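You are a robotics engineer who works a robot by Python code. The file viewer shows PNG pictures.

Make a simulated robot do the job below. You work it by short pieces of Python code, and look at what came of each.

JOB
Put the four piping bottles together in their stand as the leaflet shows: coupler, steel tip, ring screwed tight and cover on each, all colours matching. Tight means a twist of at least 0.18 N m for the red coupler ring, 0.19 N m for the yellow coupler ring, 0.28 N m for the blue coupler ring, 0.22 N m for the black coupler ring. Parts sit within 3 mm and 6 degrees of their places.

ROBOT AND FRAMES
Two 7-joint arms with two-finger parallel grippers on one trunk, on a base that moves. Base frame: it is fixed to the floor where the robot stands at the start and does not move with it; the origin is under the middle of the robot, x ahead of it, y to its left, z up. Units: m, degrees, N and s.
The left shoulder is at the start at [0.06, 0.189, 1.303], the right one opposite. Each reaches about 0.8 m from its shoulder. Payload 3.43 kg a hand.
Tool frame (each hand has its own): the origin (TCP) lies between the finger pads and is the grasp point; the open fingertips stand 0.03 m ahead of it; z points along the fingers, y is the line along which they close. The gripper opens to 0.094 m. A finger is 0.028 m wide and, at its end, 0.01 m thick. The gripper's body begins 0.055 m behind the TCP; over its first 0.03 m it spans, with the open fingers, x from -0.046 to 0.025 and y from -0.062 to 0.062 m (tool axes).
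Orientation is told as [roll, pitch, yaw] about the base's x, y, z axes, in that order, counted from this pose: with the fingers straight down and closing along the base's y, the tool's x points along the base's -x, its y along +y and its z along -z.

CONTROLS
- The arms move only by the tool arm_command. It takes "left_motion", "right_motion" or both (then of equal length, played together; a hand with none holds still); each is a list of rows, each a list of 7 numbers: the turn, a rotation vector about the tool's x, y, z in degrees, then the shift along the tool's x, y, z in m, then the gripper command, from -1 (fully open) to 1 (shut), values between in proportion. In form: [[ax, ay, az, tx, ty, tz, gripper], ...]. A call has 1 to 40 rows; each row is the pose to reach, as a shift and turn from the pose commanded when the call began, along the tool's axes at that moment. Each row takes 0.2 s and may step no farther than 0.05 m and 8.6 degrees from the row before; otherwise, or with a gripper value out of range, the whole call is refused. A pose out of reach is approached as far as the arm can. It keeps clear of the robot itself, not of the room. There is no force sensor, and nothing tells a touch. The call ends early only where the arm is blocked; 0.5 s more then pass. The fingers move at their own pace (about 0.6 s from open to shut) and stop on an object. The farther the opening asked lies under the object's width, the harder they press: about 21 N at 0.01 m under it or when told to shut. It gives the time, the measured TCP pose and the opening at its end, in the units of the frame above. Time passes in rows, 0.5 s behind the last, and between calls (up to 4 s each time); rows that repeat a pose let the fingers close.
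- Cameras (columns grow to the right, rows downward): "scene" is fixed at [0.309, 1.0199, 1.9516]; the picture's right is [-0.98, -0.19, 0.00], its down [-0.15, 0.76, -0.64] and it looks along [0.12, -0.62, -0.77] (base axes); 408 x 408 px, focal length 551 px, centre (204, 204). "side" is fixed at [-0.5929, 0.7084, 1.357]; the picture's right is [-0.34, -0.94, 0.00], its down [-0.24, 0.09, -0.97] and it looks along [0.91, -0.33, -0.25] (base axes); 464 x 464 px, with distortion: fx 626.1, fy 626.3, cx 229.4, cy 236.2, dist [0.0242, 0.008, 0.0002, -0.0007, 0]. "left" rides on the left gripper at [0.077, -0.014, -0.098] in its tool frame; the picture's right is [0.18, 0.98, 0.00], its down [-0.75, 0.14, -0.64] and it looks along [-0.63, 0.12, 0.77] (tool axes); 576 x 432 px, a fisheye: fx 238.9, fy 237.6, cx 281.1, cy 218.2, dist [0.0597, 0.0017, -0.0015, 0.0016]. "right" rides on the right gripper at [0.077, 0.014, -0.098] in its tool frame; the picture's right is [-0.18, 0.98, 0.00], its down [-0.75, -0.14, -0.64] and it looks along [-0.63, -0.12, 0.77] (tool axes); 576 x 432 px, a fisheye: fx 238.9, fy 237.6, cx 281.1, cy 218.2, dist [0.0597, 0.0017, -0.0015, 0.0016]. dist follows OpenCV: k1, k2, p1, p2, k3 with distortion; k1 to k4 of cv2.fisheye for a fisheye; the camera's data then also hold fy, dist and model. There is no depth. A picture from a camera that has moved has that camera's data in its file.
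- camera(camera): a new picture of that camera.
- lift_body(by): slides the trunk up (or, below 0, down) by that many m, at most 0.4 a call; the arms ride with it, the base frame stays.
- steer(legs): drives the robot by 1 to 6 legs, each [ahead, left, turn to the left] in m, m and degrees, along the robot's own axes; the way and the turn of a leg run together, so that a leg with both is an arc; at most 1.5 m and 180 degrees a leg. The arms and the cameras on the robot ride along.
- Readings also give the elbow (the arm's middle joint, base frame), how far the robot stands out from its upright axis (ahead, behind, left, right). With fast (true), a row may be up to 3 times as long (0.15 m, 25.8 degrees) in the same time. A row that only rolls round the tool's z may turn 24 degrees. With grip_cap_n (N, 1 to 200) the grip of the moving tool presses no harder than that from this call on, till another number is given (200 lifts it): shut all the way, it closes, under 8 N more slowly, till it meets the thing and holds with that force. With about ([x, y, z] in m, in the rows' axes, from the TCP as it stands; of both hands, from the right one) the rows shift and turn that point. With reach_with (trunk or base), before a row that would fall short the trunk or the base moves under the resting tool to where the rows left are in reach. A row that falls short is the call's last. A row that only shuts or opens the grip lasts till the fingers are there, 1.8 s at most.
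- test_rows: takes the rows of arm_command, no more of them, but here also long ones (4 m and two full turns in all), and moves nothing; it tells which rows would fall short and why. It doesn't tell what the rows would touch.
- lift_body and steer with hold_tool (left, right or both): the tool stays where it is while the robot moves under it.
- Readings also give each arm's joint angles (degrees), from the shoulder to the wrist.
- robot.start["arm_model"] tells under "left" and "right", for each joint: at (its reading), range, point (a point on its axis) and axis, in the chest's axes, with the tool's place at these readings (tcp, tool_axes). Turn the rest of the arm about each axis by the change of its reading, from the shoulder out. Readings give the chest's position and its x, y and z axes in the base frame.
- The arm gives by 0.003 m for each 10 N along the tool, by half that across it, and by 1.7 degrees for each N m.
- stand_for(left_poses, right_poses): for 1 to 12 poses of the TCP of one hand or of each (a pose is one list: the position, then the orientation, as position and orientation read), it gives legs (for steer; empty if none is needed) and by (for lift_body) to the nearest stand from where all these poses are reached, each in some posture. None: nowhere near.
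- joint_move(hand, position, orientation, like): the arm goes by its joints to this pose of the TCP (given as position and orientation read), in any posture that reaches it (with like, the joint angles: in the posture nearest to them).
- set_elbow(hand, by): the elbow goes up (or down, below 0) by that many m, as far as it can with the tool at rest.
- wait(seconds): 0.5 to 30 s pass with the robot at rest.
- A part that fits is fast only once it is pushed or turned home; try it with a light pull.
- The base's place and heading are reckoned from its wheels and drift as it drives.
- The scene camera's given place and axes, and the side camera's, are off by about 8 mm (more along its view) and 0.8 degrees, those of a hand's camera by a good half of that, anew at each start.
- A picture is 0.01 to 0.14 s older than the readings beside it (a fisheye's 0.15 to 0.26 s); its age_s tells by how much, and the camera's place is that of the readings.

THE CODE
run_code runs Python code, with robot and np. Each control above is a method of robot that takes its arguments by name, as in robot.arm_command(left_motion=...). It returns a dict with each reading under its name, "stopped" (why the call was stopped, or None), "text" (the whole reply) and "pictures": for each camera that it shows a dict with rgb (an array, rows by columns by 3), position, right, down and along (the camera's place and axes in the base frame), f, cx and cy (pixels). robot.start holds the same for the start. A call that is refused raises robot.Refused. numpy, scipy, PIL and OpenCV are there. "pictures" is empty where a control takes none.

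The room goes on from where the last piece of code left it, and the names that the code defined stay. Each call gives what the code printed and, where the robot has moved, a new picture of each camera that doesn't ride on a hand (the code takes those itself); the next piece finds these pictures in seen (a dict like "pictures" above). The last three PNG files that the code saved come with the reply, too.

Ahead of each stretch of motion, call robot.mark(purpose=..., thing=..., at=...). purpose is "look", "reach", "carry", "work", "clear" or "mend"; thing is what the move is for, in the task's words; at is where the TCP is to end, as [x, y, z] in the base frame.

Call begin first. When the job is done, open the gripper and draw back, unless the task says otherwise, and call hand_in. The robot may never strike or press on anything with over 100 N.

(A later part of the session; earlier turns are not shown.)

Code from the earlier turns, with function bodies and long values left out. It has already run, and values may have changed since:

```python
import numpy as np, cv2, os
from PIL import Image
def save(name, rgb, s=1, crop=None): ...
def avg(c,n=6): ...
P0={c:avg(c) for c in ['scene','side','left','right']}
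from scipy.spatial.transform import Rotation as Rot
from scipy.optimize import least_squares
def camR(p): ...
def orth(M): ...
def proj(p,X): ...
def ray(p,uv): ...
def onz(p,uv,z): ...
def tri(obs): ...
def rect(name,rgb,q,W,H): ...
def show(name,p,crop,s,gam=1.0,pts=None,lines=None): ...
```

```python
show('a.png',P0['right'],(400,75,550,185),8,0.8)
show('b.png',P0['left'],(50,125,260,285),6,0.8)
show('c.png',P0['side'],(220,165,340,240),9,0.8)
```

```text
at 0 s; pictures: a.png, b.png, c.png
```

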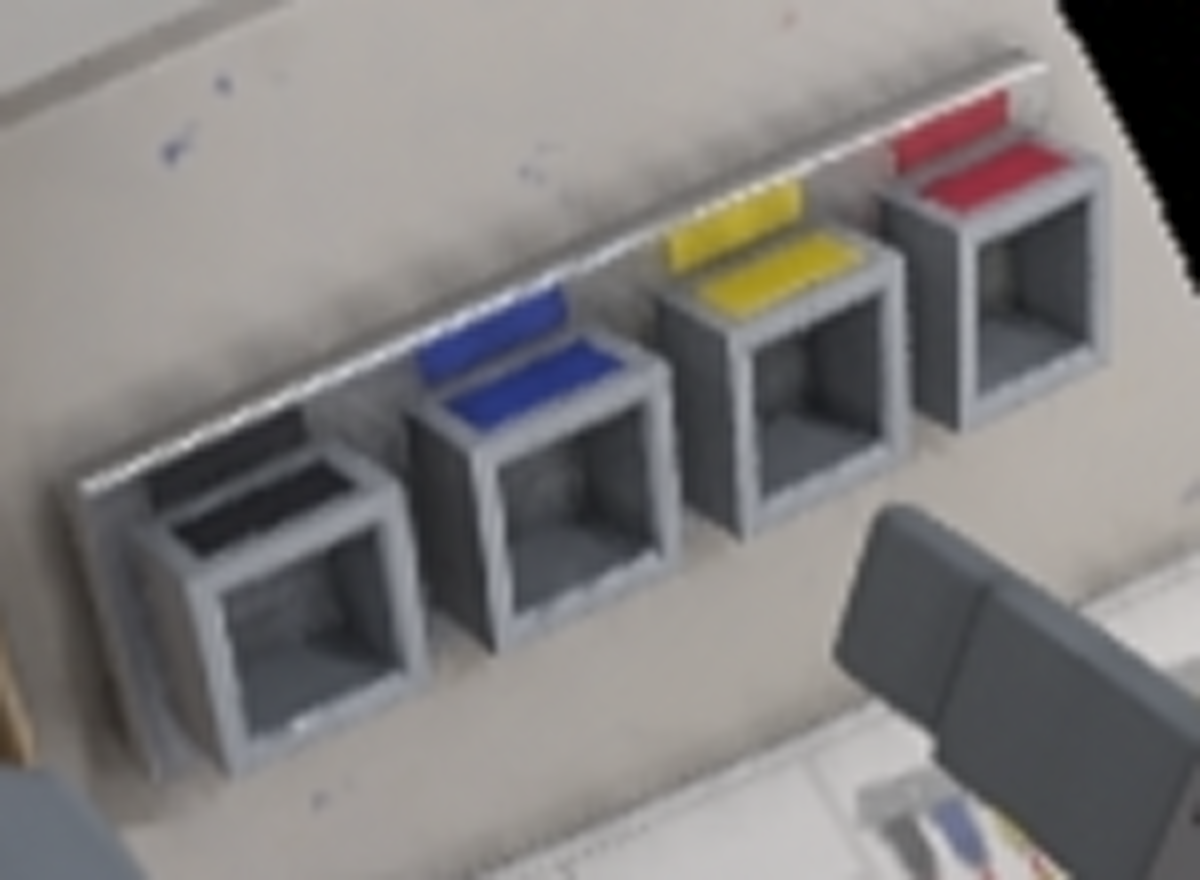

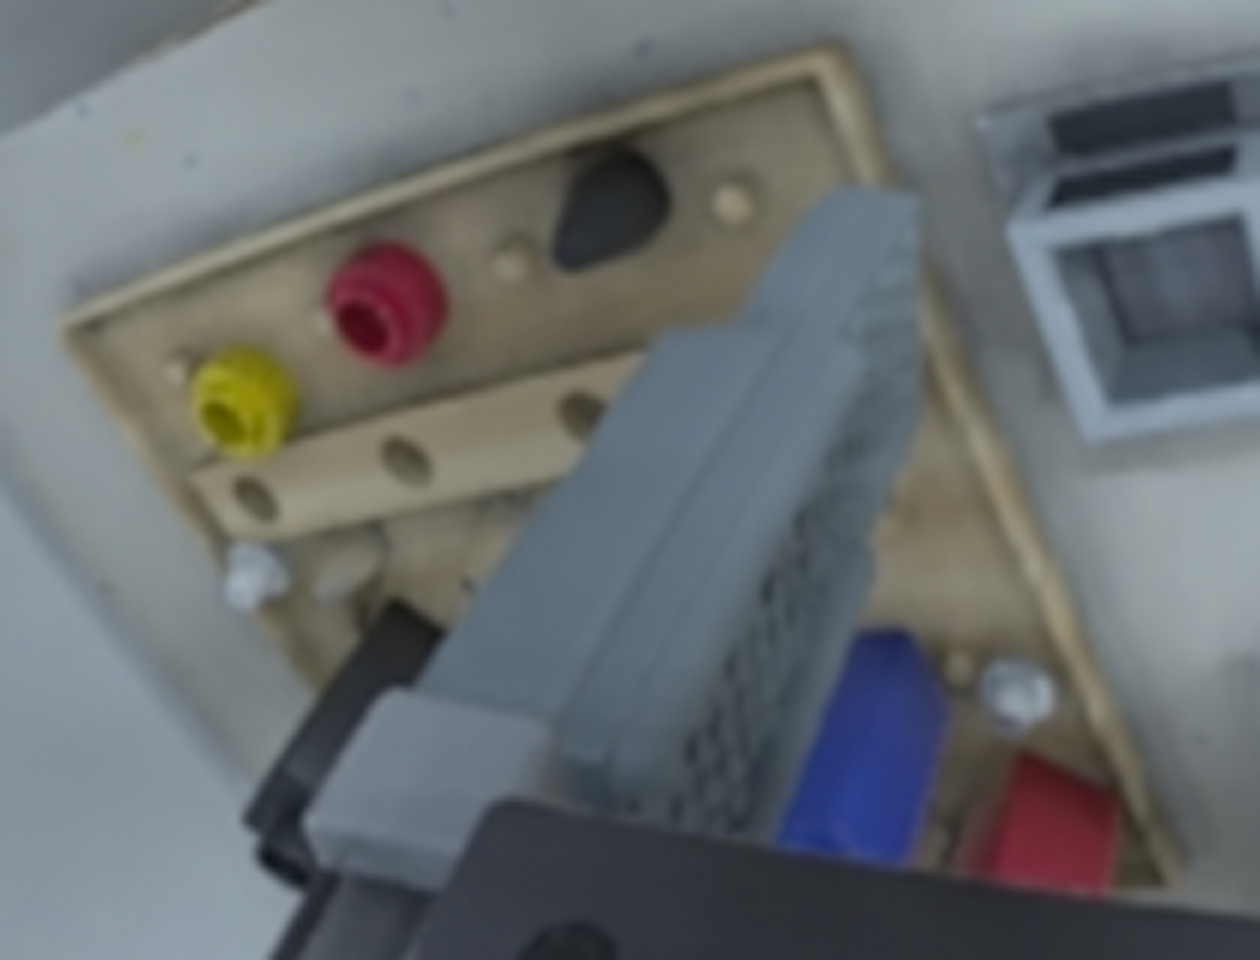

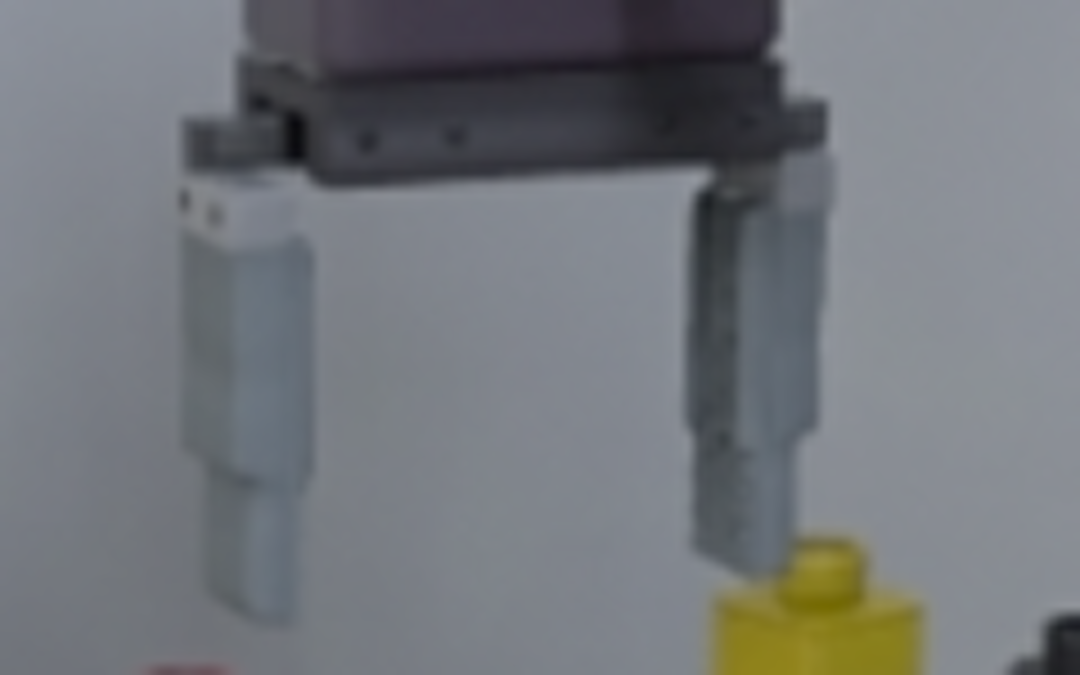

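```python
VIEWS={'sc0':('scene',P0['scene']),'si0':('side',P0['side']),'l0':('left',P0['left']),'r0':('right',P0['right'])}
OBS=[]  # (view, name, uv, sigma)
def add(view,o,s,d,sig=0.5):
    for k,uv in d.items(): OBS.append((view,k,np.array(o)+np.array(uv)/s,sig))
def pk(order,rows):
    d={}
    for c,r in rows.items():
        for k,uv in zip(order,r): d['pk_%s_%s'%(c,k)]=uv
    return d
add('sc0',(150,205),7,pk(['BR','FR','BL','FL'],{'black':[(153,89),(296,70),(172,195),(315,175)],'blue':[(188,286),(333,263),(207,400),(356,375)],'yellow':[(226,503),(378,478),(245,627),(402,600)],'red':[(267,737),(425,712),(288,878),(451,847)]}))
add('si0',(120,285),7,pk(['BL','BR','FR','FL'],{'red':[(185,364),(335,318),(432,373),(281,422)],'yellow':[(457,282),(595,237),(692,287),(560,332)],'blue':[(706,203),(832,163),(932,206),(810,248)],'black':[(928,133),(1045,96),(1145,135),(1030,173)]}))
add('l0',(205,105),6,pk(['FR','FL','BL','BR'],{'black':[(125,368),(310,334),(356,495),(180,528)],'blue':[(467,305),(673,271),(692,445),(502,476)],'yellow':[(831,252),(1030,225),(1025,399),(838,425)],'red':[(1170,211),(1348,198),(1327,368),(1163,386)]}))
add('r0',(400,75),8,pk(['FR','FL','BL','BR'],{'black':[(220,597),(379,518),(403,667),(247,742)],'blue':[(497,468),(648,397),(660,546),(513,619)],'yellow':[(751,352),(882,290),(886,441),(760,503)],'red':[(977,244),(1090,190),(1090,340),(977,398)]}))
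add('sc0',(60,95),7,{'H1':(705,260),'H2':(729,397),'H3':(756,545),'H4':(784,703),'b_yellow':(178,127),'b_black':(472,121),'b_blue':(395,486),'b_red':(189,592),'r_yellow':(805,268),'r_red':(879,409),'r_blue':(527,433),'r_black':(235,406),
   'c1':(626,201),'c2':(369,430),'c4':(415,760),'t1':(634,262),'t2':(638,401),'t3':(362,298),'v_blue':(604,513),'v_yellow':(686,650),'v_black':(942,560),'v_red':(177,526),'spotR':(598,64)})
add('si0',(210,210),6,{'H1':(973,420),'H2':(846,464),'H3':(711,511),'H4':(566,559),'b_yellow':(609,95),'b_black':(787,147),'b_blue':(388,205),'b_red':(186,184),'r_yellow':(1012,428),'r_red':(915,486),'r_blue':(660,393),'r_black':(510,317),
   'c1':(953,358),'c2':(562,347),'c4':(270,443),'t1':(868,362),'t2':(741,392),'t3':(664,300),'v_blue':(600,407),'v_yellow':(508,461),'v_black':(770,514)})
add('r0',(245,120),6,{'H1':(270,584),'H2':(451,501),'H3':(643,414),'r_yellow':(277,510),'r_red':(461,380),'r_blue':(578,632),'r_black':(598,800),'c2':(607,730),'t2':(551,587),'t1':(376,652),'v_blue':(711,562),'v_red':(770,798),'spotR':(21,735)})
add('l0',(50,125),6,{'H1':(255,499),'H2':(406,459),'r_yellow':(227,420),'r_red':(362,324),'spotR':(105,587)})
add('sc0',(150,205),7,{'spA':(570,205),'spB':(610,240),'spP':(590,707)})
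add('si0',(120,285),7,{'spA':(1302,431),'spB':(1288,461),'spP':(654,606)})
add('r0',(400,75),8,{'spA':(174,153),'spB':(223,85),'spP':(790,18)})
add('l0',(0,0),2,{'spA':(479,183),'spB':(499,163),'spP':(754,188)})
COLS=['red','yellow','blue','black']
CAL={c:np.zeros(6) for c in ['scene','side','left','right']}
def cor(c,p,d=None):
    d=CAL[c] if d is None else d
    R=orth(camR(p)); q=dict(p)
    q['position']=np.array(p['position'])+d[3:]@R
    R2=Rot.from_rotvec(d[:3]).as_matrix().T@R
    q['right'],q['down'],q['along']=R2
    return q
def pocket(S,c,k=None):
    x,y,z,a,pitch,w=S[:6]; i=1.5-COLS.index(c)
    ex=np.array([np.cos(a),np.sin(a),0]); ey=np.array([-np.sin(a),np.cos(a),0])
    X=np.array([x,y,z])+ey*i*pitch
    if k: X=X+ex*w/2*(1 if k[0]=='B' else -1)+ey*w/2*(1 if k[1]=='L' else -1)
    return X
PTS={}; STAND=np.array([0.46,0.28,0.97,0,0.07,0.04])
def bundle(verbose=True):
    global STAND
    names=sorted({o[1] for o in OBS if not o[1].startswith('pk_')})
    names=[n for n in names if sum(o[1]==n for o in OBS)>=2]
    for n in names:
        PTS[n]=tri([(cor(*VIEWS[o[0]]),o[2]) for o in OBS if o[1]==n])[0]
    cams=list(CAL)
    x0=np.r_[np.concatenate([CAL[c] for c in cams]),STAND,np.concatenate([PTS[n] for n in names])]
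    use=[o for o in OBS if o[1].startswith('pk_') or o[1] in names]
    byv={v:[o for o in use if o[0]==v] for v in VIEWS}
    def res(x,det=False):
        D={c:x[6*i:6*i+6] for i,c in enumerate(cams)}; S=x[24:30]; Q={n:x[30+3*i:33+3*i] for i,n in enumerate(names)}
        out=[]; dd=[]
        for v,os_ in byv.items():
            if not os_: continue
            c,p=VIEWS[v]; q=cor(c,p,D[c])
            X=[pocket(S,*o[1].split('_')[1:]) if o[1].startswith('pk_') else Q[o[1]] for o in os_]
            e=proj(q,X)-np.array([o[2] for o in os_]); dd+=list(zip(os_,e))
            out.append((e/np.array([o[3] for o in os_])[:,None]).ravel())
        for c in cams:
            k=1 if c in('scene','side') else 0.55
            out.append(D[c]/(k*np.r_[[np.radians(0.55)]*3,0.005,0.005,0.009]))
        return dd if det else np.concatenate(out)
    r=least_squares(res,x0,loss='soft_l1',f_scale=2.0,x_scale='jac')
    x=r.x; cov=np.linalg.inv(r.jac.T@r.jac); sd=np.sqrt(np.diag(cov))
    for i,c in enumerate(cams):
        CAL[c]=x[6*i:6*i+6]
        print(c,np.degrees(CAL[c][:3]).round(2),(CAL[c][3:]*1e3).round(1),'sd',np.degrees(sd[6*i:6*i+3]).round(2),(sd[6*i+3:6*i+6]*1e3).round(1))
    STAND=x[24:30]; print('stand',STAND.round(4),'yaw',np.degrees(STAND[3]).round(2),'sd',sd[24:30].round(4))
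    for i,n in enumerate(names):
        PTS[n]=x[30+3*i:33+3*i]
        if verbose: print(n,PTS[n].round(4))
    dd=res(x,True); print('rms',np.sqrt(np.mean([e**2 for o,e in dd])))
    for o,e in dd:
        if np.abs(e).max()>2.4*o[3]: print('big',o[0],o[1],e.round(1))
bundle()
```

```text
scene [ 0.36  0.44 -0.36] [5.3 1.6 5.3] sd [0.18 0.22 0.22] [4.6 4.1 6.6]
side [ 0.14 -0.03  0.1 ] [-0.3 -1.7 -0. ] sd [0.18 0.18 0.2 ] [3.7 3.8 6.3]
left [ 0.05 -0.34  0.16] [2.3 1.3 2.8] sd [0.26 0.18 0.16] [2.2 2.3 3.3]
right [-0.95 -0.02 -0.11] [-2.3  0.5  1.2] sd [0.26 0.21 0.17] [2.6 2.3 3.2]
stand [0.4532 0.3531 0.9096 0.3665 0.0846 0.0471] yaw 21.0 sd [0.0032 0.0025 0.0037 0.0034 0.0005 0.0003]
H1 [ 0.6385 -0.0962  0.8783]
H2 [ 0.6098 -0.0217  0.878 ]
H3 [0.5812 0.053  0.8779]
H4 [0.5528 0.127  0.878 ]
b_black [ 0.7126 -0.0492  0.9774]
b_blue [0.6848 0.1406 0.9776]
b_red [0.738  0.2034 0.9784]
b_yellow [ 0.8205 -0.0235  0.9769]
c1 [ 0.6737 -0.1081  0.8925]
c2 [0.7368 0.037  0.8926]
c4 [0.6716 0.1932 0.8922]
r_black [0.7916 0.0338 0.8895]
r_blue [0.6773 0.0242 0.8903]
r_red [ 0.5479 -0.0143  0.8906]
r_yellow [ 0.5945 -0.086   0.8895]
spA [0.3855 0.2067 0.8611]
spB [0.369  0.2191 0.8616]
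spP [0.3466 0.4022 0.8618]
spotR [ 0.7194 -0.2231  0.8631]
t1 [ 0.6576 -0.0587  0.9037]
t2 [0.6368 0.0113 0.9031]
t3 [ 0.7562 -0.0196  0.9036]
v_black [0.5057 0.0711 0.9047]
v_blue [0.6337 0.0734 0.9052]
v_red [0.7864 0.1105 0.903 ]
v_yellow [0.5867 0.134  0.9055]
rms 0.37759461983077075
big si0 pk_red_FR [1.7 0. ]
big si0 pk_yellow_FR [ 1.6 -0.1]
big si0 pk_black_FR [1.4 0.1]
big r0 r_black [0.4 1.4]
at 0 s; pictures: none, as the robot has not moved
```

```python
C0={c:cor(c,P0[c]) for c in P0}
show('a.png',C0['scene'],(70,100,150,160),14,0.6)
show('b.png',C0['scene'],(70,155,150,220),14,0.7)
show('c.png',C0['side'],(222,218,362,300),10,0.7)
```

```text
at 0 s; pictures: a.png, b.png, c.png
```

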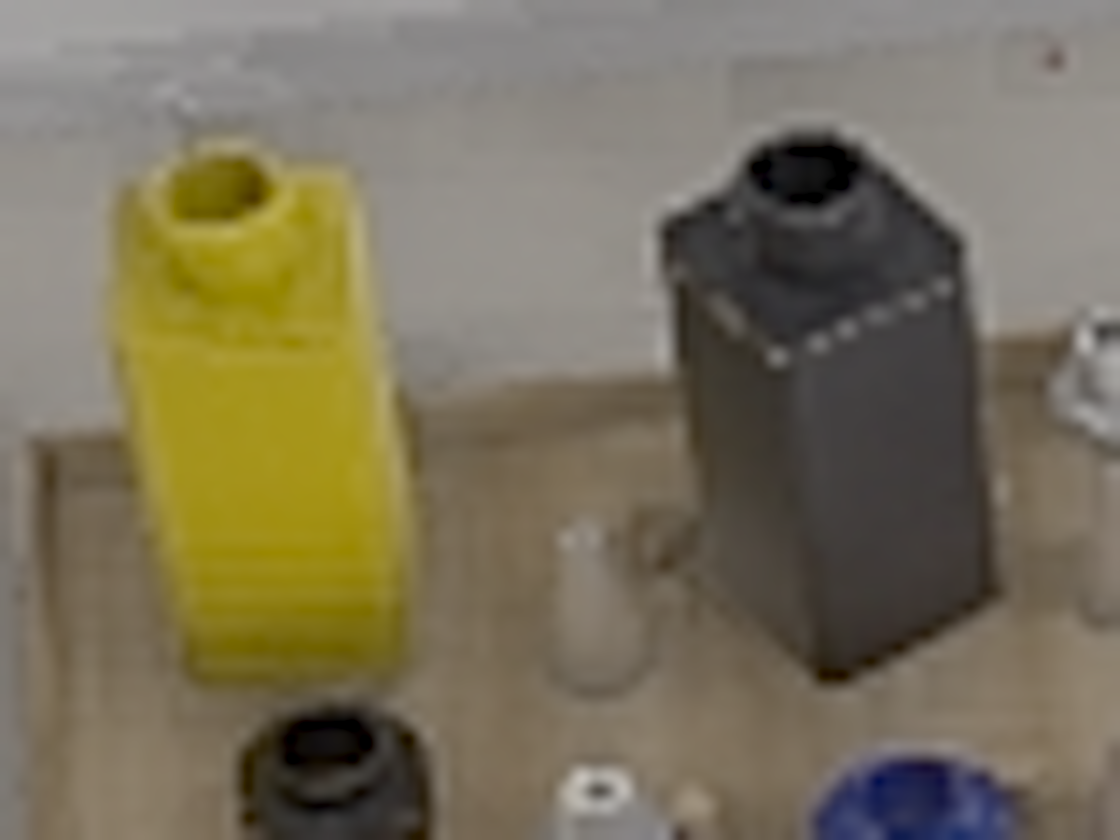

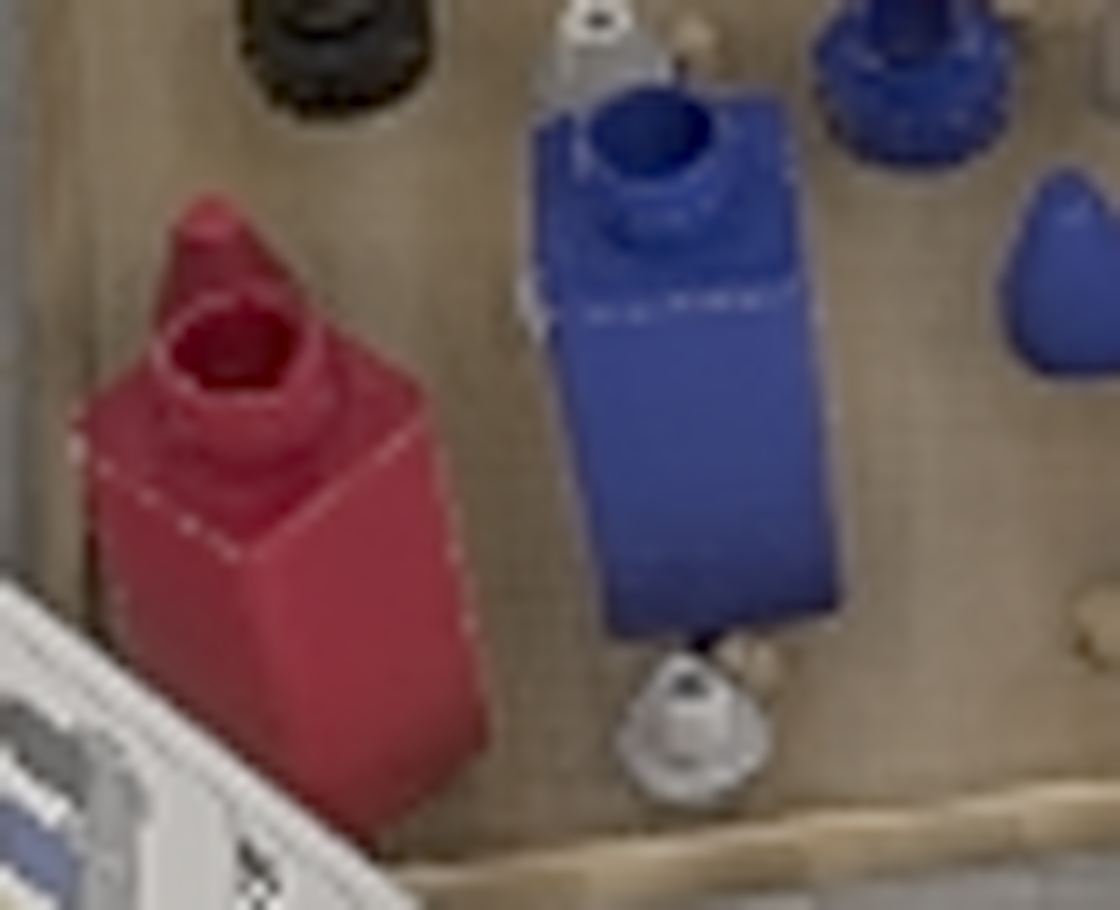

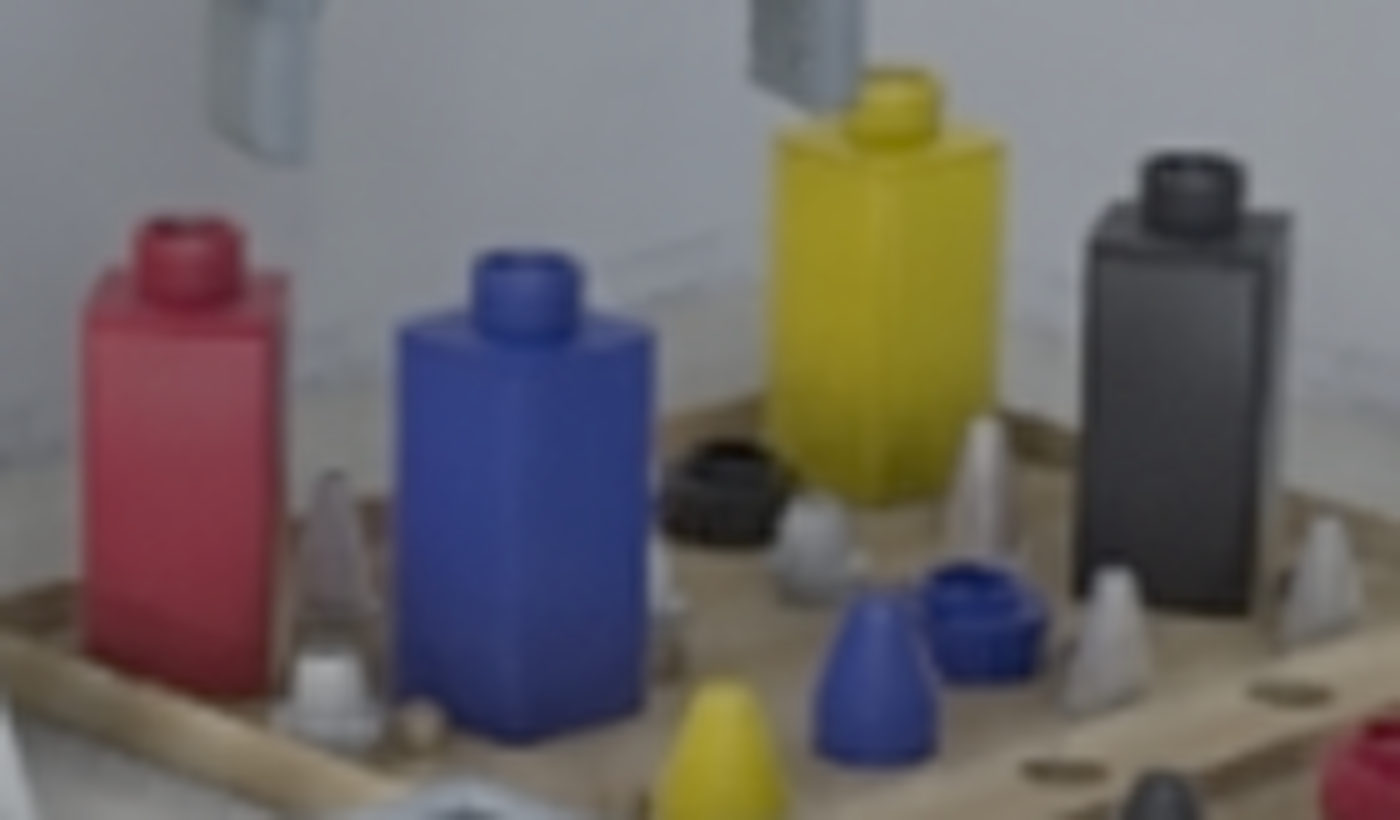

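```python
def sq(x,y,a,w,z,closed=False):
    k=np.arange(5 if closed else 4)*np.pi/2+np.pi/4+a
    return np.c_[x+w/np.sqrt(2)*np.cos(k),y+w/np.sqrt(2)*np.sin(k),np.full(len(k),z)]
def circ(x,y,z,r,n=40):
    k=np.linspace(0,2*np.pi,n+1); return np.c_[x+r*np.cos(k),y+r*np.sin(k),np.full(n+1,z)]
def boxl(x,y,a,w,z0,z1):
    A=sq(x,y,a,w,z0,True);B=sq(x,y,a,w,z1,True); return [A,B]+[np.array([A[i],B[i]]) for i in range(4)]
U=lambda o,s,L:[np.array(o)+np.array(q)/s for q in L]
bo=[('black','scene',1,U((70,100),14,[(655,225),(792,370),(968,255)])),('black','scene',0,U((70,100),14,[(828,690),(1004,595)])),
('yellow','scene',1,U((70,100),14,[(112,183),(358,163),(118,350),(380,335)])),('yellow','scene',0,U((70,100),14,[(185,690),(412,675)])),
('blue','scene',1,U((70,155),14,[(528,122),(788,92),(540,325),(812,297)])),('blue','scene',0,U((70,155),14,[(608,647),(845,613)])),
('red','scene',1,U((70,155),14,[(68,422),(248,567),(436,400)])),('red','scene',0,U((70,155),14,[(495,742)])),
('blue','side',1,U((222,218),10,[(395,328),(520,358),(657,328)])),('blue','side',0,U((222,218),10,[(513,748),(647,714),(393,712)])),
('yellow','side',1,U((222,218),10,[(773,138),(880,163),(1006,143)])),('yellow','side',0,U((222,218),10,[(877,508)])),
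('black','side',1,U((222,218),10,[(1085,245),(1268,262),(1295,212),(1110,203)])),('black','side',0,U((222,218),10,[(1075,603),(1253,615)])),
('red','side',1,U((222,218),10,[(82,315),(272,330),(290,275),(105,265)])),('red','side',0,U((222,218),10,[(80,660),(268,700)]))]
def fb(x):
    o=[]
    for c,cam,top,uvs in bo:
        i=COLS.index(c); q=proj(C0[cam],sq(*x[3*i:3*i+3],x[12],x[13+top]))
        for uv in uvs:
            e=q-uv; o+=list(e[np.argmin((e**2).sum(1))])
    return np.array(o)
x0=np.r_[PTS['b_red'][:2],np.radians(-25),PTS['b_yellow'][:2],np.radians(18),PTS['b_blue'][:2],np.radians(20),PTS['b_black'][:2],np.radians(-35),0.044,0.868,0.962]
r=least_squares(fb,x0); print(np.sqrt(np.mean(r.fun**2)),r.x[12:])
BOT={c:r.x[3*i:3*i+3] for i,c in enumerate(COLS)}; BW,ZT,ZS=r.x[12:]
for c in COLS: print(c,BOT[c][:2].round(4),np.degrees(BOT[c][2]).round(1),PTS['b_'+c].round(4))
L=[]
for c in COLS: L+=boxl(*BOT[c],BW,ZT,ZS)+[circ(*BOT[c][:2],0.9775,0.0125)]
show('a.png',C0['scene'],(65,100,215,225),9,0.7,lines=L)
show('b.png',C0['side'],(222,218,362,300),10,0.7,lines=L)
# more tray items
ZT0=ZT
print('c3',tri([(C0['right'],np.array([245,120])+np.array([736,692])/6),(C0['side'],np.array([222,218])+np.array([652,535])/10)]), onz(C0['right'],np.array([245,120])+np.array([736,692])/6,0.8925))
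print('t4',onz(C0['side'],np.array([222,218])+np.array([333,477])/10,0.9035))
for k,uv in {'BR':(84,256),'FR':(906,168),'FL':(1042,765)}.items(): print(k,onz(C0['scene'],np.array([60,95])+np.array(uv)/7,0.88))
for k,a,b in [('trayFL',(1042,765),(672,662)),('trayFR',(906,168),(1228,450))]: print(k,tri([(C0['scene'],np.array([60,95])+np.array(a)/7),(C0['side'],np.array([210,210])+np.array(b)/6)]))
for k,a,b in [('lfTL',(19,364),(2,199)),('lfTR',(36,170),(186,178)),('lfBR',(123,237),(226,302))]: print(k,tri([(C0['scene'],np.array(a)),(C0['side'],np.array(b))]))
```

```text
0.6646234783905469 [0.0443585  0.86947432 0.96131256]
red [0.7379 0.2052] -25.8 [0.738  0.2034 0.9784]
yellow [ 0.8181 -0.0208] 18.2 [ 0.8205 -0.0235  0.9769]
blue [0.6835 0.1417] 20.5 [0.6848 0.1406 0.9776]
black [ 0.7124 -0.049 ] -37.6 [ 0.7126 -0.0492  0.9774]
c3 (array([0.7184162 , 0.0911159 , 0.89635927]), [[-0.0, -0.1], [-0.0, -0.1]]) [[0.72281304 0.09255107 0.8925    ]]
t4 [[0.76681054 0.15450684 0.9035    ]]
BR [[ 0.88326182 -0.0448347   0.88      ]]
FR [[ 0.57019306 -0.16459048  0.88      ]]
FL [[0.4545931  0.13954105 0.88      ]]
trayFL (array([0.45498407, 0.13617535, 0.87697078]), [[0.1, -0.3], [-0.3, 0.2]])
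trayFR (array([ 0.57041599, -0.16695669,  0.87893766]), [[0.1, -0.3], [-0.3, 0.2]])
lfTL (array([0.64680607, 0.71991104, 1.12984306]), [[0.1, -0.5], [-0.4, 0.2]])
lfTR (array([0.78173935, 0.32279776, 1.12664259]), [[0.2, -0.5], [-0.4, 0.3]])
lfBR (array([0.64010417, 0.27491355, 0.86955502]), [[-0.1, 0.2], [0.2, -0.2]])
at 0 s; pictures: a.png, b.png
```

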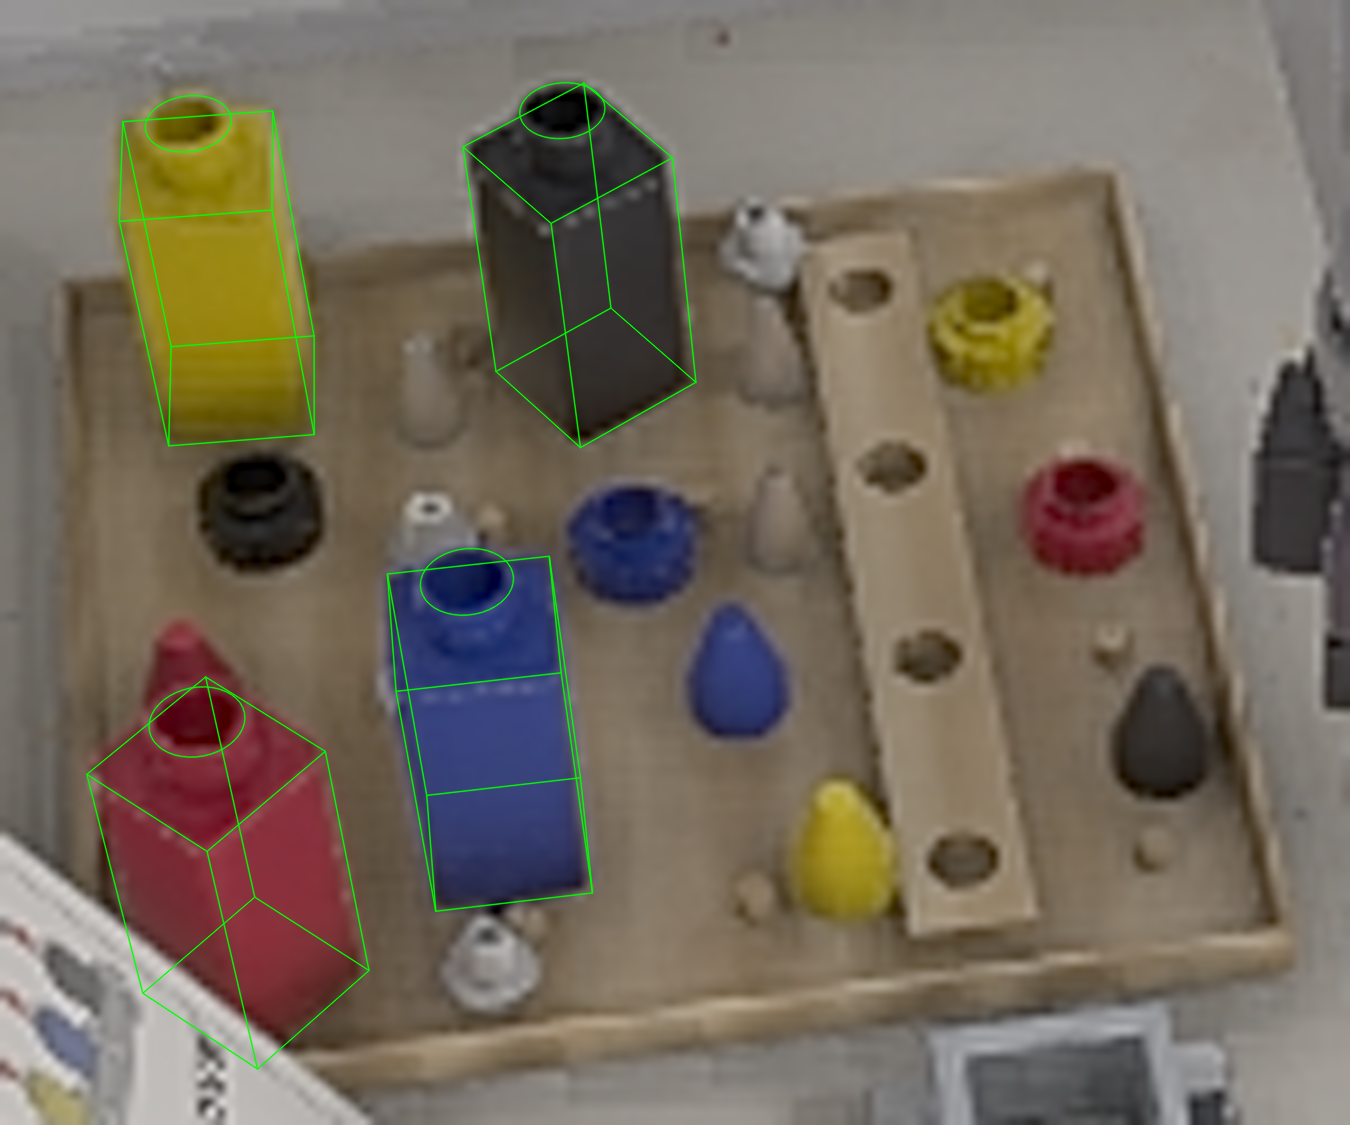

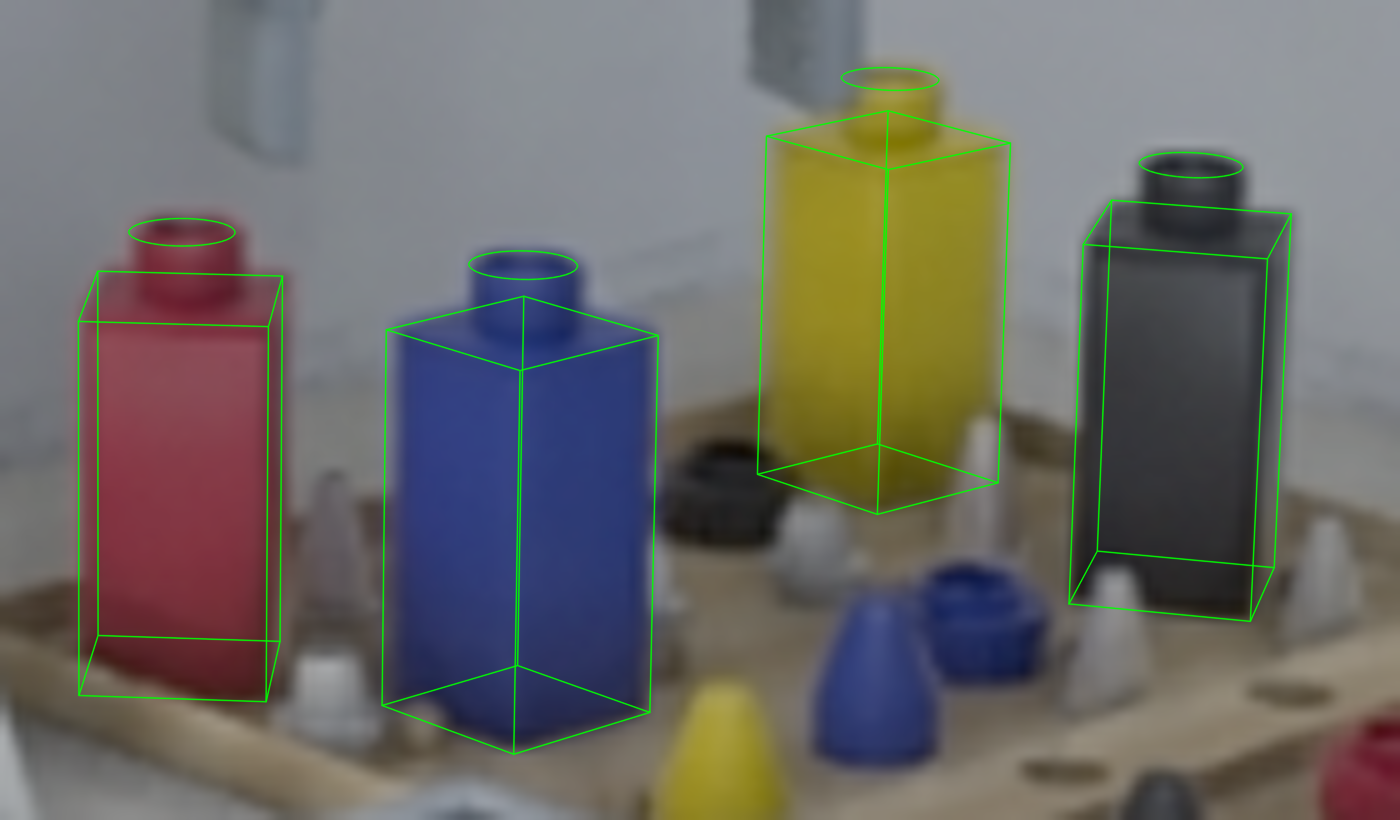

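```python
a=STAND[3]; EX=np.array([np.cos(a),np.sin(a),0]); EY=np.array([-np.sin(a),np.cos(a),0])
uvt=lambda X:np.array([np.dot(X,EX),np.dot(X,EY),X[2]]).round(3)
for uv in [(203,94),(283,400),(32,114)]: X=onz(C0['scene'],uv,0.862)[0]; print(uv,X.round(3),uvt(X))
for uv in [(119,432),(463,290)]: X=onz(C0['side'],uv,0.862)[0]; print(uv,X.round(3),uvt(X))
for uv in [(245,246),(360,229)]: X=onz(C0['scene'],uv,0.0)[0]; print('wall',uv,X.round(3),uvt(X))
for z in [0.2,0.25,0.3]:
  print(z,[onz(C0['scene'],uv,z)[0].round(3) for uv in [(272,320),(330,261),(330,368)]],[onz(C0['right'],uv,z)[0].round(3) for uv in [(290,34),(234,8),(338,5)]])
show('a.png',C0['scene'],(0,0,408,408),3,0.7)
show('b.png',C0['side'],(0,0,464,464),2,0.7)
ps=[[0.82,-0.022,0.95,0,0,18],[0.738,0.204,0.95,0,0,-25],[0.7864,0.11,0.9,0,0,21],list(pocket(STAND,'red')+[0,0,0.1])+[0,0,21],list(pocket(STAND,'black')+[0,0,0.1])+[0,0,21],[0.5057,0.071,0.9,0,0,21]]
print(robot.stand_for(right_poses=ps)['text']); print(robot.stand_for(left_poses=ps)['text'])
```

```text
(203, 94) [ 0.558 -0.305  0.862] [ 0.412 -0.485  0.862]
(283, 400) [0.218 0.591 0.862] [0.415 0.473 0.862]
(32, 114) [ 1.034 -0.111  0.862] [ 0.926 -0.474  0.862]
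(119, 432) [0.214 0.588 0.862] [0.411 0.472 0.862]
(463, 290) [ 0.544 -0.285  0.862] [ 0.406 -0.46   0.862]
wall (245, 246) [ 0.381 -0.385  0.   ] [ 0.218 -0.496  0.   ]
wall (360, 229) [-0.107 -0.58  -0.   ] [-0.308 -0.503 -0.   ]
0.2 [array([0.233, 0.056, 0.2  ]), array([ 0.045, -0.237,  0.2  ]), array([0.024, 0.193, 0.2  ])] [array([ 0.235, -0.007,  0.2  ]), array([ 0.079, -0.207,  0.2  ]), array([0.139, 0.206, 0.2  ])]
0.25 [array([0.235, 0.083, 0.25 ]), array([ 0.053, -0.201,  0.25 ]), array([0.032, 0.217, 0.25 ])] [array([ 0.237, -0.009,  0.25 ]), array([ 0.087, -0.2  ,  0.25 ]), array([0.145, 0.194, 0.25 ])]
0.3 [array([0.237, 0.111, 0.3  ]), array([ 0.06 , -0.165,  0.3  ]), array([0.04, 0.24, 0.3 ])] [array([ 0.239, -0.011,  0.3  ]), array([ 0.096, -0.193,  0.3  ]), array([0.151, 0.183, 0.3  ])]
legs: [[0.15, -0.075, 0.0], [0.0, 0.0, 90.0]]
by: -0.1
legs: None
by: None
at 0 s; pictures: scene, side, a.png, b.png
```

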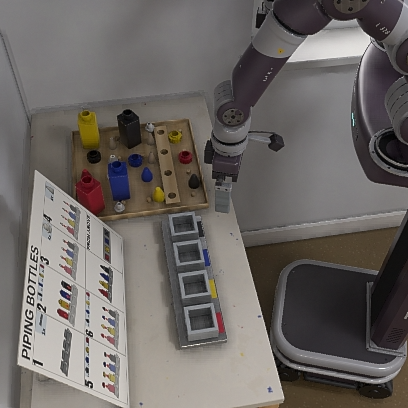

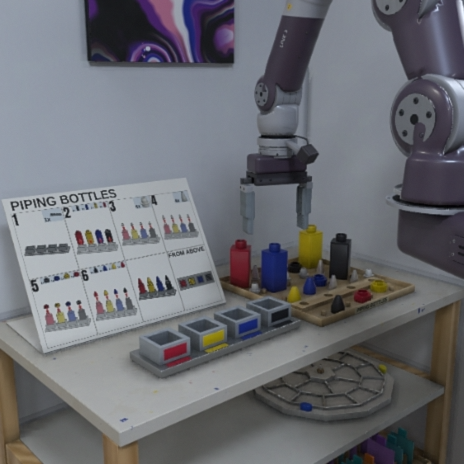

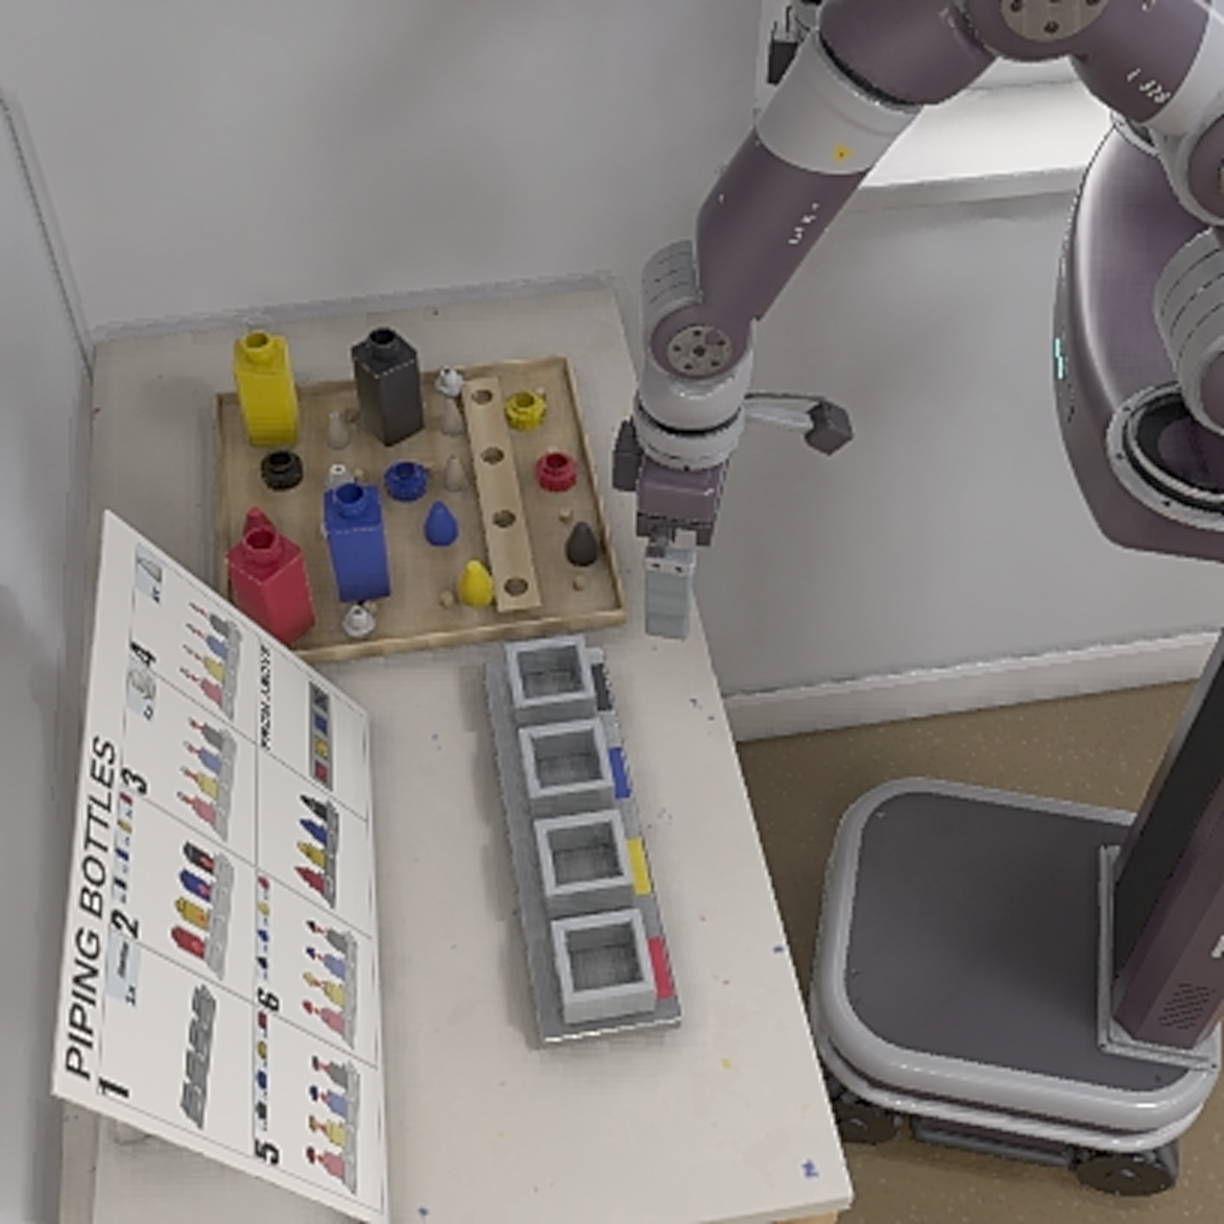

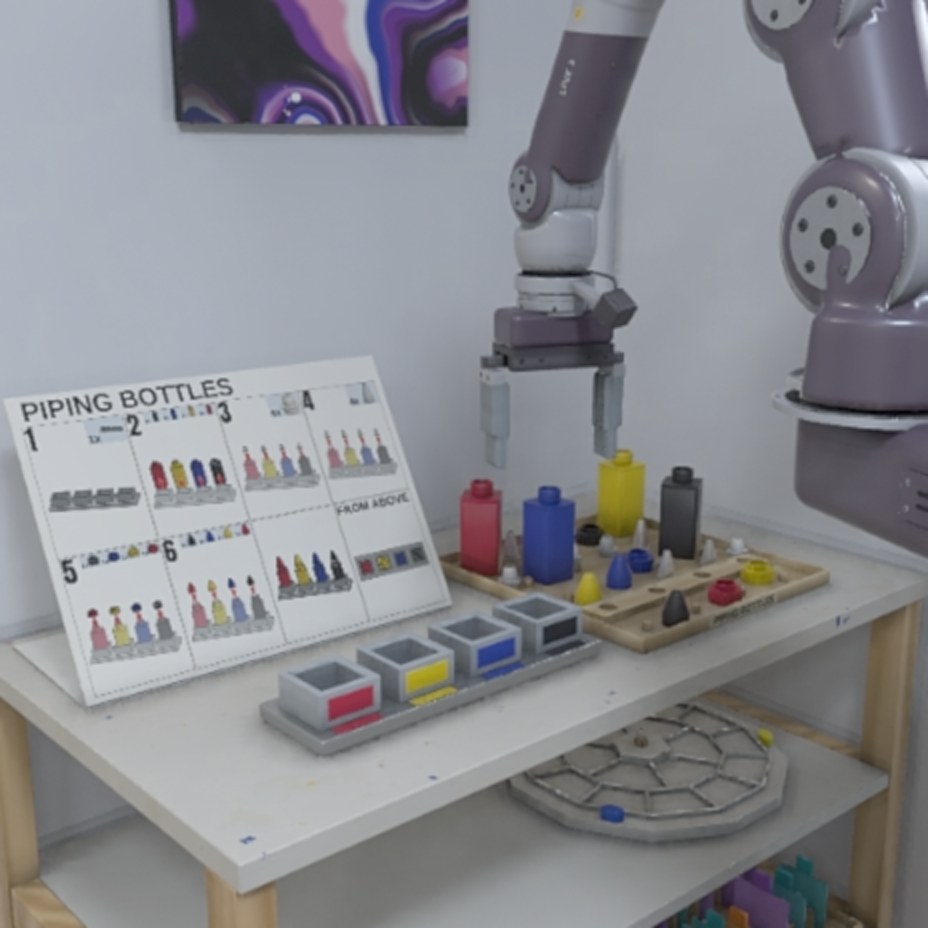

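```python
def ortho(name,p,z,x0,x1,y0,y1,res=0.001,gam=0.7,lines=None):
    xs=np.arange(x1,x0,-res); ys=np.arange(y1,y0,-res)
    X,Y=np.meshgrid(xs,ys,indexing='ij')
    uv=proj(p,np.c_[X.ravel(),Y.ravel(),np.full(X.size,z)]).reshape(*X.shape,2).astype(np.float32)-0.5
    im=cv2.remap(p['rgb'],uv[...,0],uv[...,1],cv2.INTER_CUBIC)
    im=((im/255.)**gam*255).astype(np.uint8)
    for L in (lines or []):
        q=np.c_[(y1-L[:,1])/res,(x1-L[:,0])/res]; cv2.polylines(im,[np.int32(q*16)],False,(0,255,0),1,cv2.LINE_AA,4)
    if name: Image.fromarray(im).save(name)
    return im
im1=ortho(None,C0['scene'],0.23,-0.1,0.35,-0.35,0.35,lines=[circ(0,0,0,0.295),circ(0,0,0,0.24)])
im2=ortho(None,C0['right'],0.23,-0.1,0.35,-0.35,0.35,lines=[circ(0,0,0,0.295),circ(0,0,0,0.24)])
Image.fromarray(np.vstack([im1,im2])).save('a.png')
AM=robot.start['arm_model']['right']
def fk(q):
    R=np.eye(3); t=np.zeros(3)
    for i in range(7):
        Ri=Rot.from_rotvec(np.radians(q[i]-AM['at'][i])*np.array(AM['axis'][i])/np.linalg.norm(AM['axis'][i])).as_matrix(); pt=np.array(AM['point'][i])
        t=R@(pt-Ri@pt)+t; R=R@Ri
    return R@np.array(AM['tcp'])+t, R@np.array(AM['tool_axes']).T
R0=np.diag([-1.,1,-1])
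def Rof(o): return Rot.from_euler('xyz',o,degrees=True).as_matrix()@R0
def ik(pos,yaw,base,zc=1.3024):
    Rb=Rot.from_euler('z',base[2],degrees=True).as_matrix()
    pc=Rb.T@(np.array(pos)-[base[0],base[1],zc]); Rc=Rb.T@Rof([0,0,yaw])
    lo,hi=np.array(AM['range']).T
    d=np.degrees(np.arctan2(pc[1]+0.189,pc[0]-0.058))
    q0=np.clip([-d,40,30,80,0,30,(d-(yaw-base[2])+180)%360-180],lo+1,hi-1)
    def f(q):
        p,R=fk(q); return np.r_[(p-pc)*1e3,Rot.from_matrix(R.T@Rc).as_rotvec()*300,0.004*(q[1:6]-[40,35,80,0,10])]
    r=least_squares(f,q0,bounds=(lo,hi)); return r.x.round(0),np.linalg.norm(r.fun[:6]).round(1)
for hd in [66,75,85]:
    phi=np.radians(hd-21); u0=0.411-0.025-(0.157*np.cos(phi)+0.145*np.sin(phi)+0.08); v0=-0.135-(0.06*np.sin(phi)-0.189*np.cos(phi))
    b=np.r_[(u0*EX+v0*EY)[:2],hd]; print(b.round(3))
    for n,pos in [('yel',[0.82,-0.022,0.97]),('yelup',[0.82,-0.022,1.03]),('vred',[0.786,0.11,0.9]),('redpk',pocket(STAND,'red')+[0,0,0.19]),('vblack',[0.506,0.071,0.9]),('vblackup',[0.506,0.071,1.08])]:
        print('  ',n,*ik(pos,21,b))
```

```text
[ 1.02e-01 -8.00e-03  6.60e+01]
   yel [ 65.  68.  16.  52.  -0.  44. -20.] 0.0
   yelup [ 65.  59.  17.  57.  -0.  48. -20.] 0.0
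   vred [50. 77. 16. 48. -0. 39. -5.] 0.0
   redpk [-12.  49.  17.  61.  -0.  53.  57.] 0.0
   vblack [ 40.  40.  55.  98.   0. -13.   5.] 0.0
   vblackup [ 40.   6.  39. 125.  -0.   9.   6.] 0.0
[ 1.16e-01 -3.30e-02  7.50e+01]
   yel [ 75.  64.  19.  57.  -0.  40. -21.] 0.0
   yelup [ 75.  55.  20.  61.  -0.  44. -21.] 0.0
   vred [59. 73. 20. 53. -0. 35. -5.] 0.0
   redpk [-4. 47. 18. 64. -0. 51. 58.] 0.0
   vblack [ 48.  39.  57.  99.   0. -16.   5.] 0.0
   vblackup [ 48.   5.  40. 129.  -1.   7.   6.] 0.0
[ 1.38e-01 -6.10e-02  8.50e+01]
   yel [ 85.  59.  23.  61.  -0.  37. -21.] 0.0
   yelup [ 85.  51.  23.  66.  -0.  41. -21.] 0.0
   vred [69. 69. 23. 58. -0. 30. -5.] 0.0
   redpk [ 4. 44. 20. 67. -0. 49. 60.] 0.0
   vblack [ 58.  38.  60. 101.   0. -19.   6.] 0.0
   vblackup [ 58.   3.  40. 133.  -1.   4.   7.] 0.0
at 0 s; pictures: a.png
```

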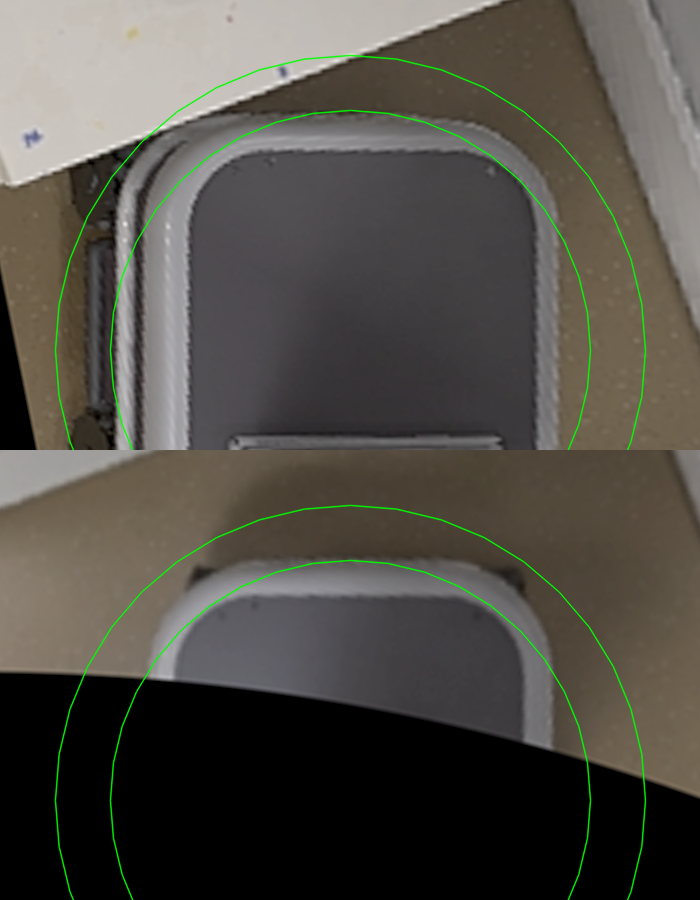

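```python
for i in range(3):
    r=robot.camera(camera='right'); print(r.keys()); print(r['text']); p=r['pictures']['right']; print(p['position'],p['along'],p['rgb'].mean())
show('a.png',P0['right'],(100,130,480,340),4,0.7)
```

```text
dict_keys(['stopped', 'text', 'taken', 'pictures'])
taken
[ 0.2695 -0.0462  1.3112] [ 0.63   -0.1179 -0.7675] 86.06213831018519
dict_keys(['stopped', 'text', 'taken', 'pictures'])
taken
[ 0.2695 -0.0462  1.3112] [ 0.63   -0.1179 -0.7675] 77.272302865655
dict_keys(['stopped', 'text', 'taken', 'pictures'])
taken
[ 0.2695 -0.0462  1.3112] [ 0.63   -0.1179 -0.7675] 84.0442239476166
at 0 s; pictures: a.png
```

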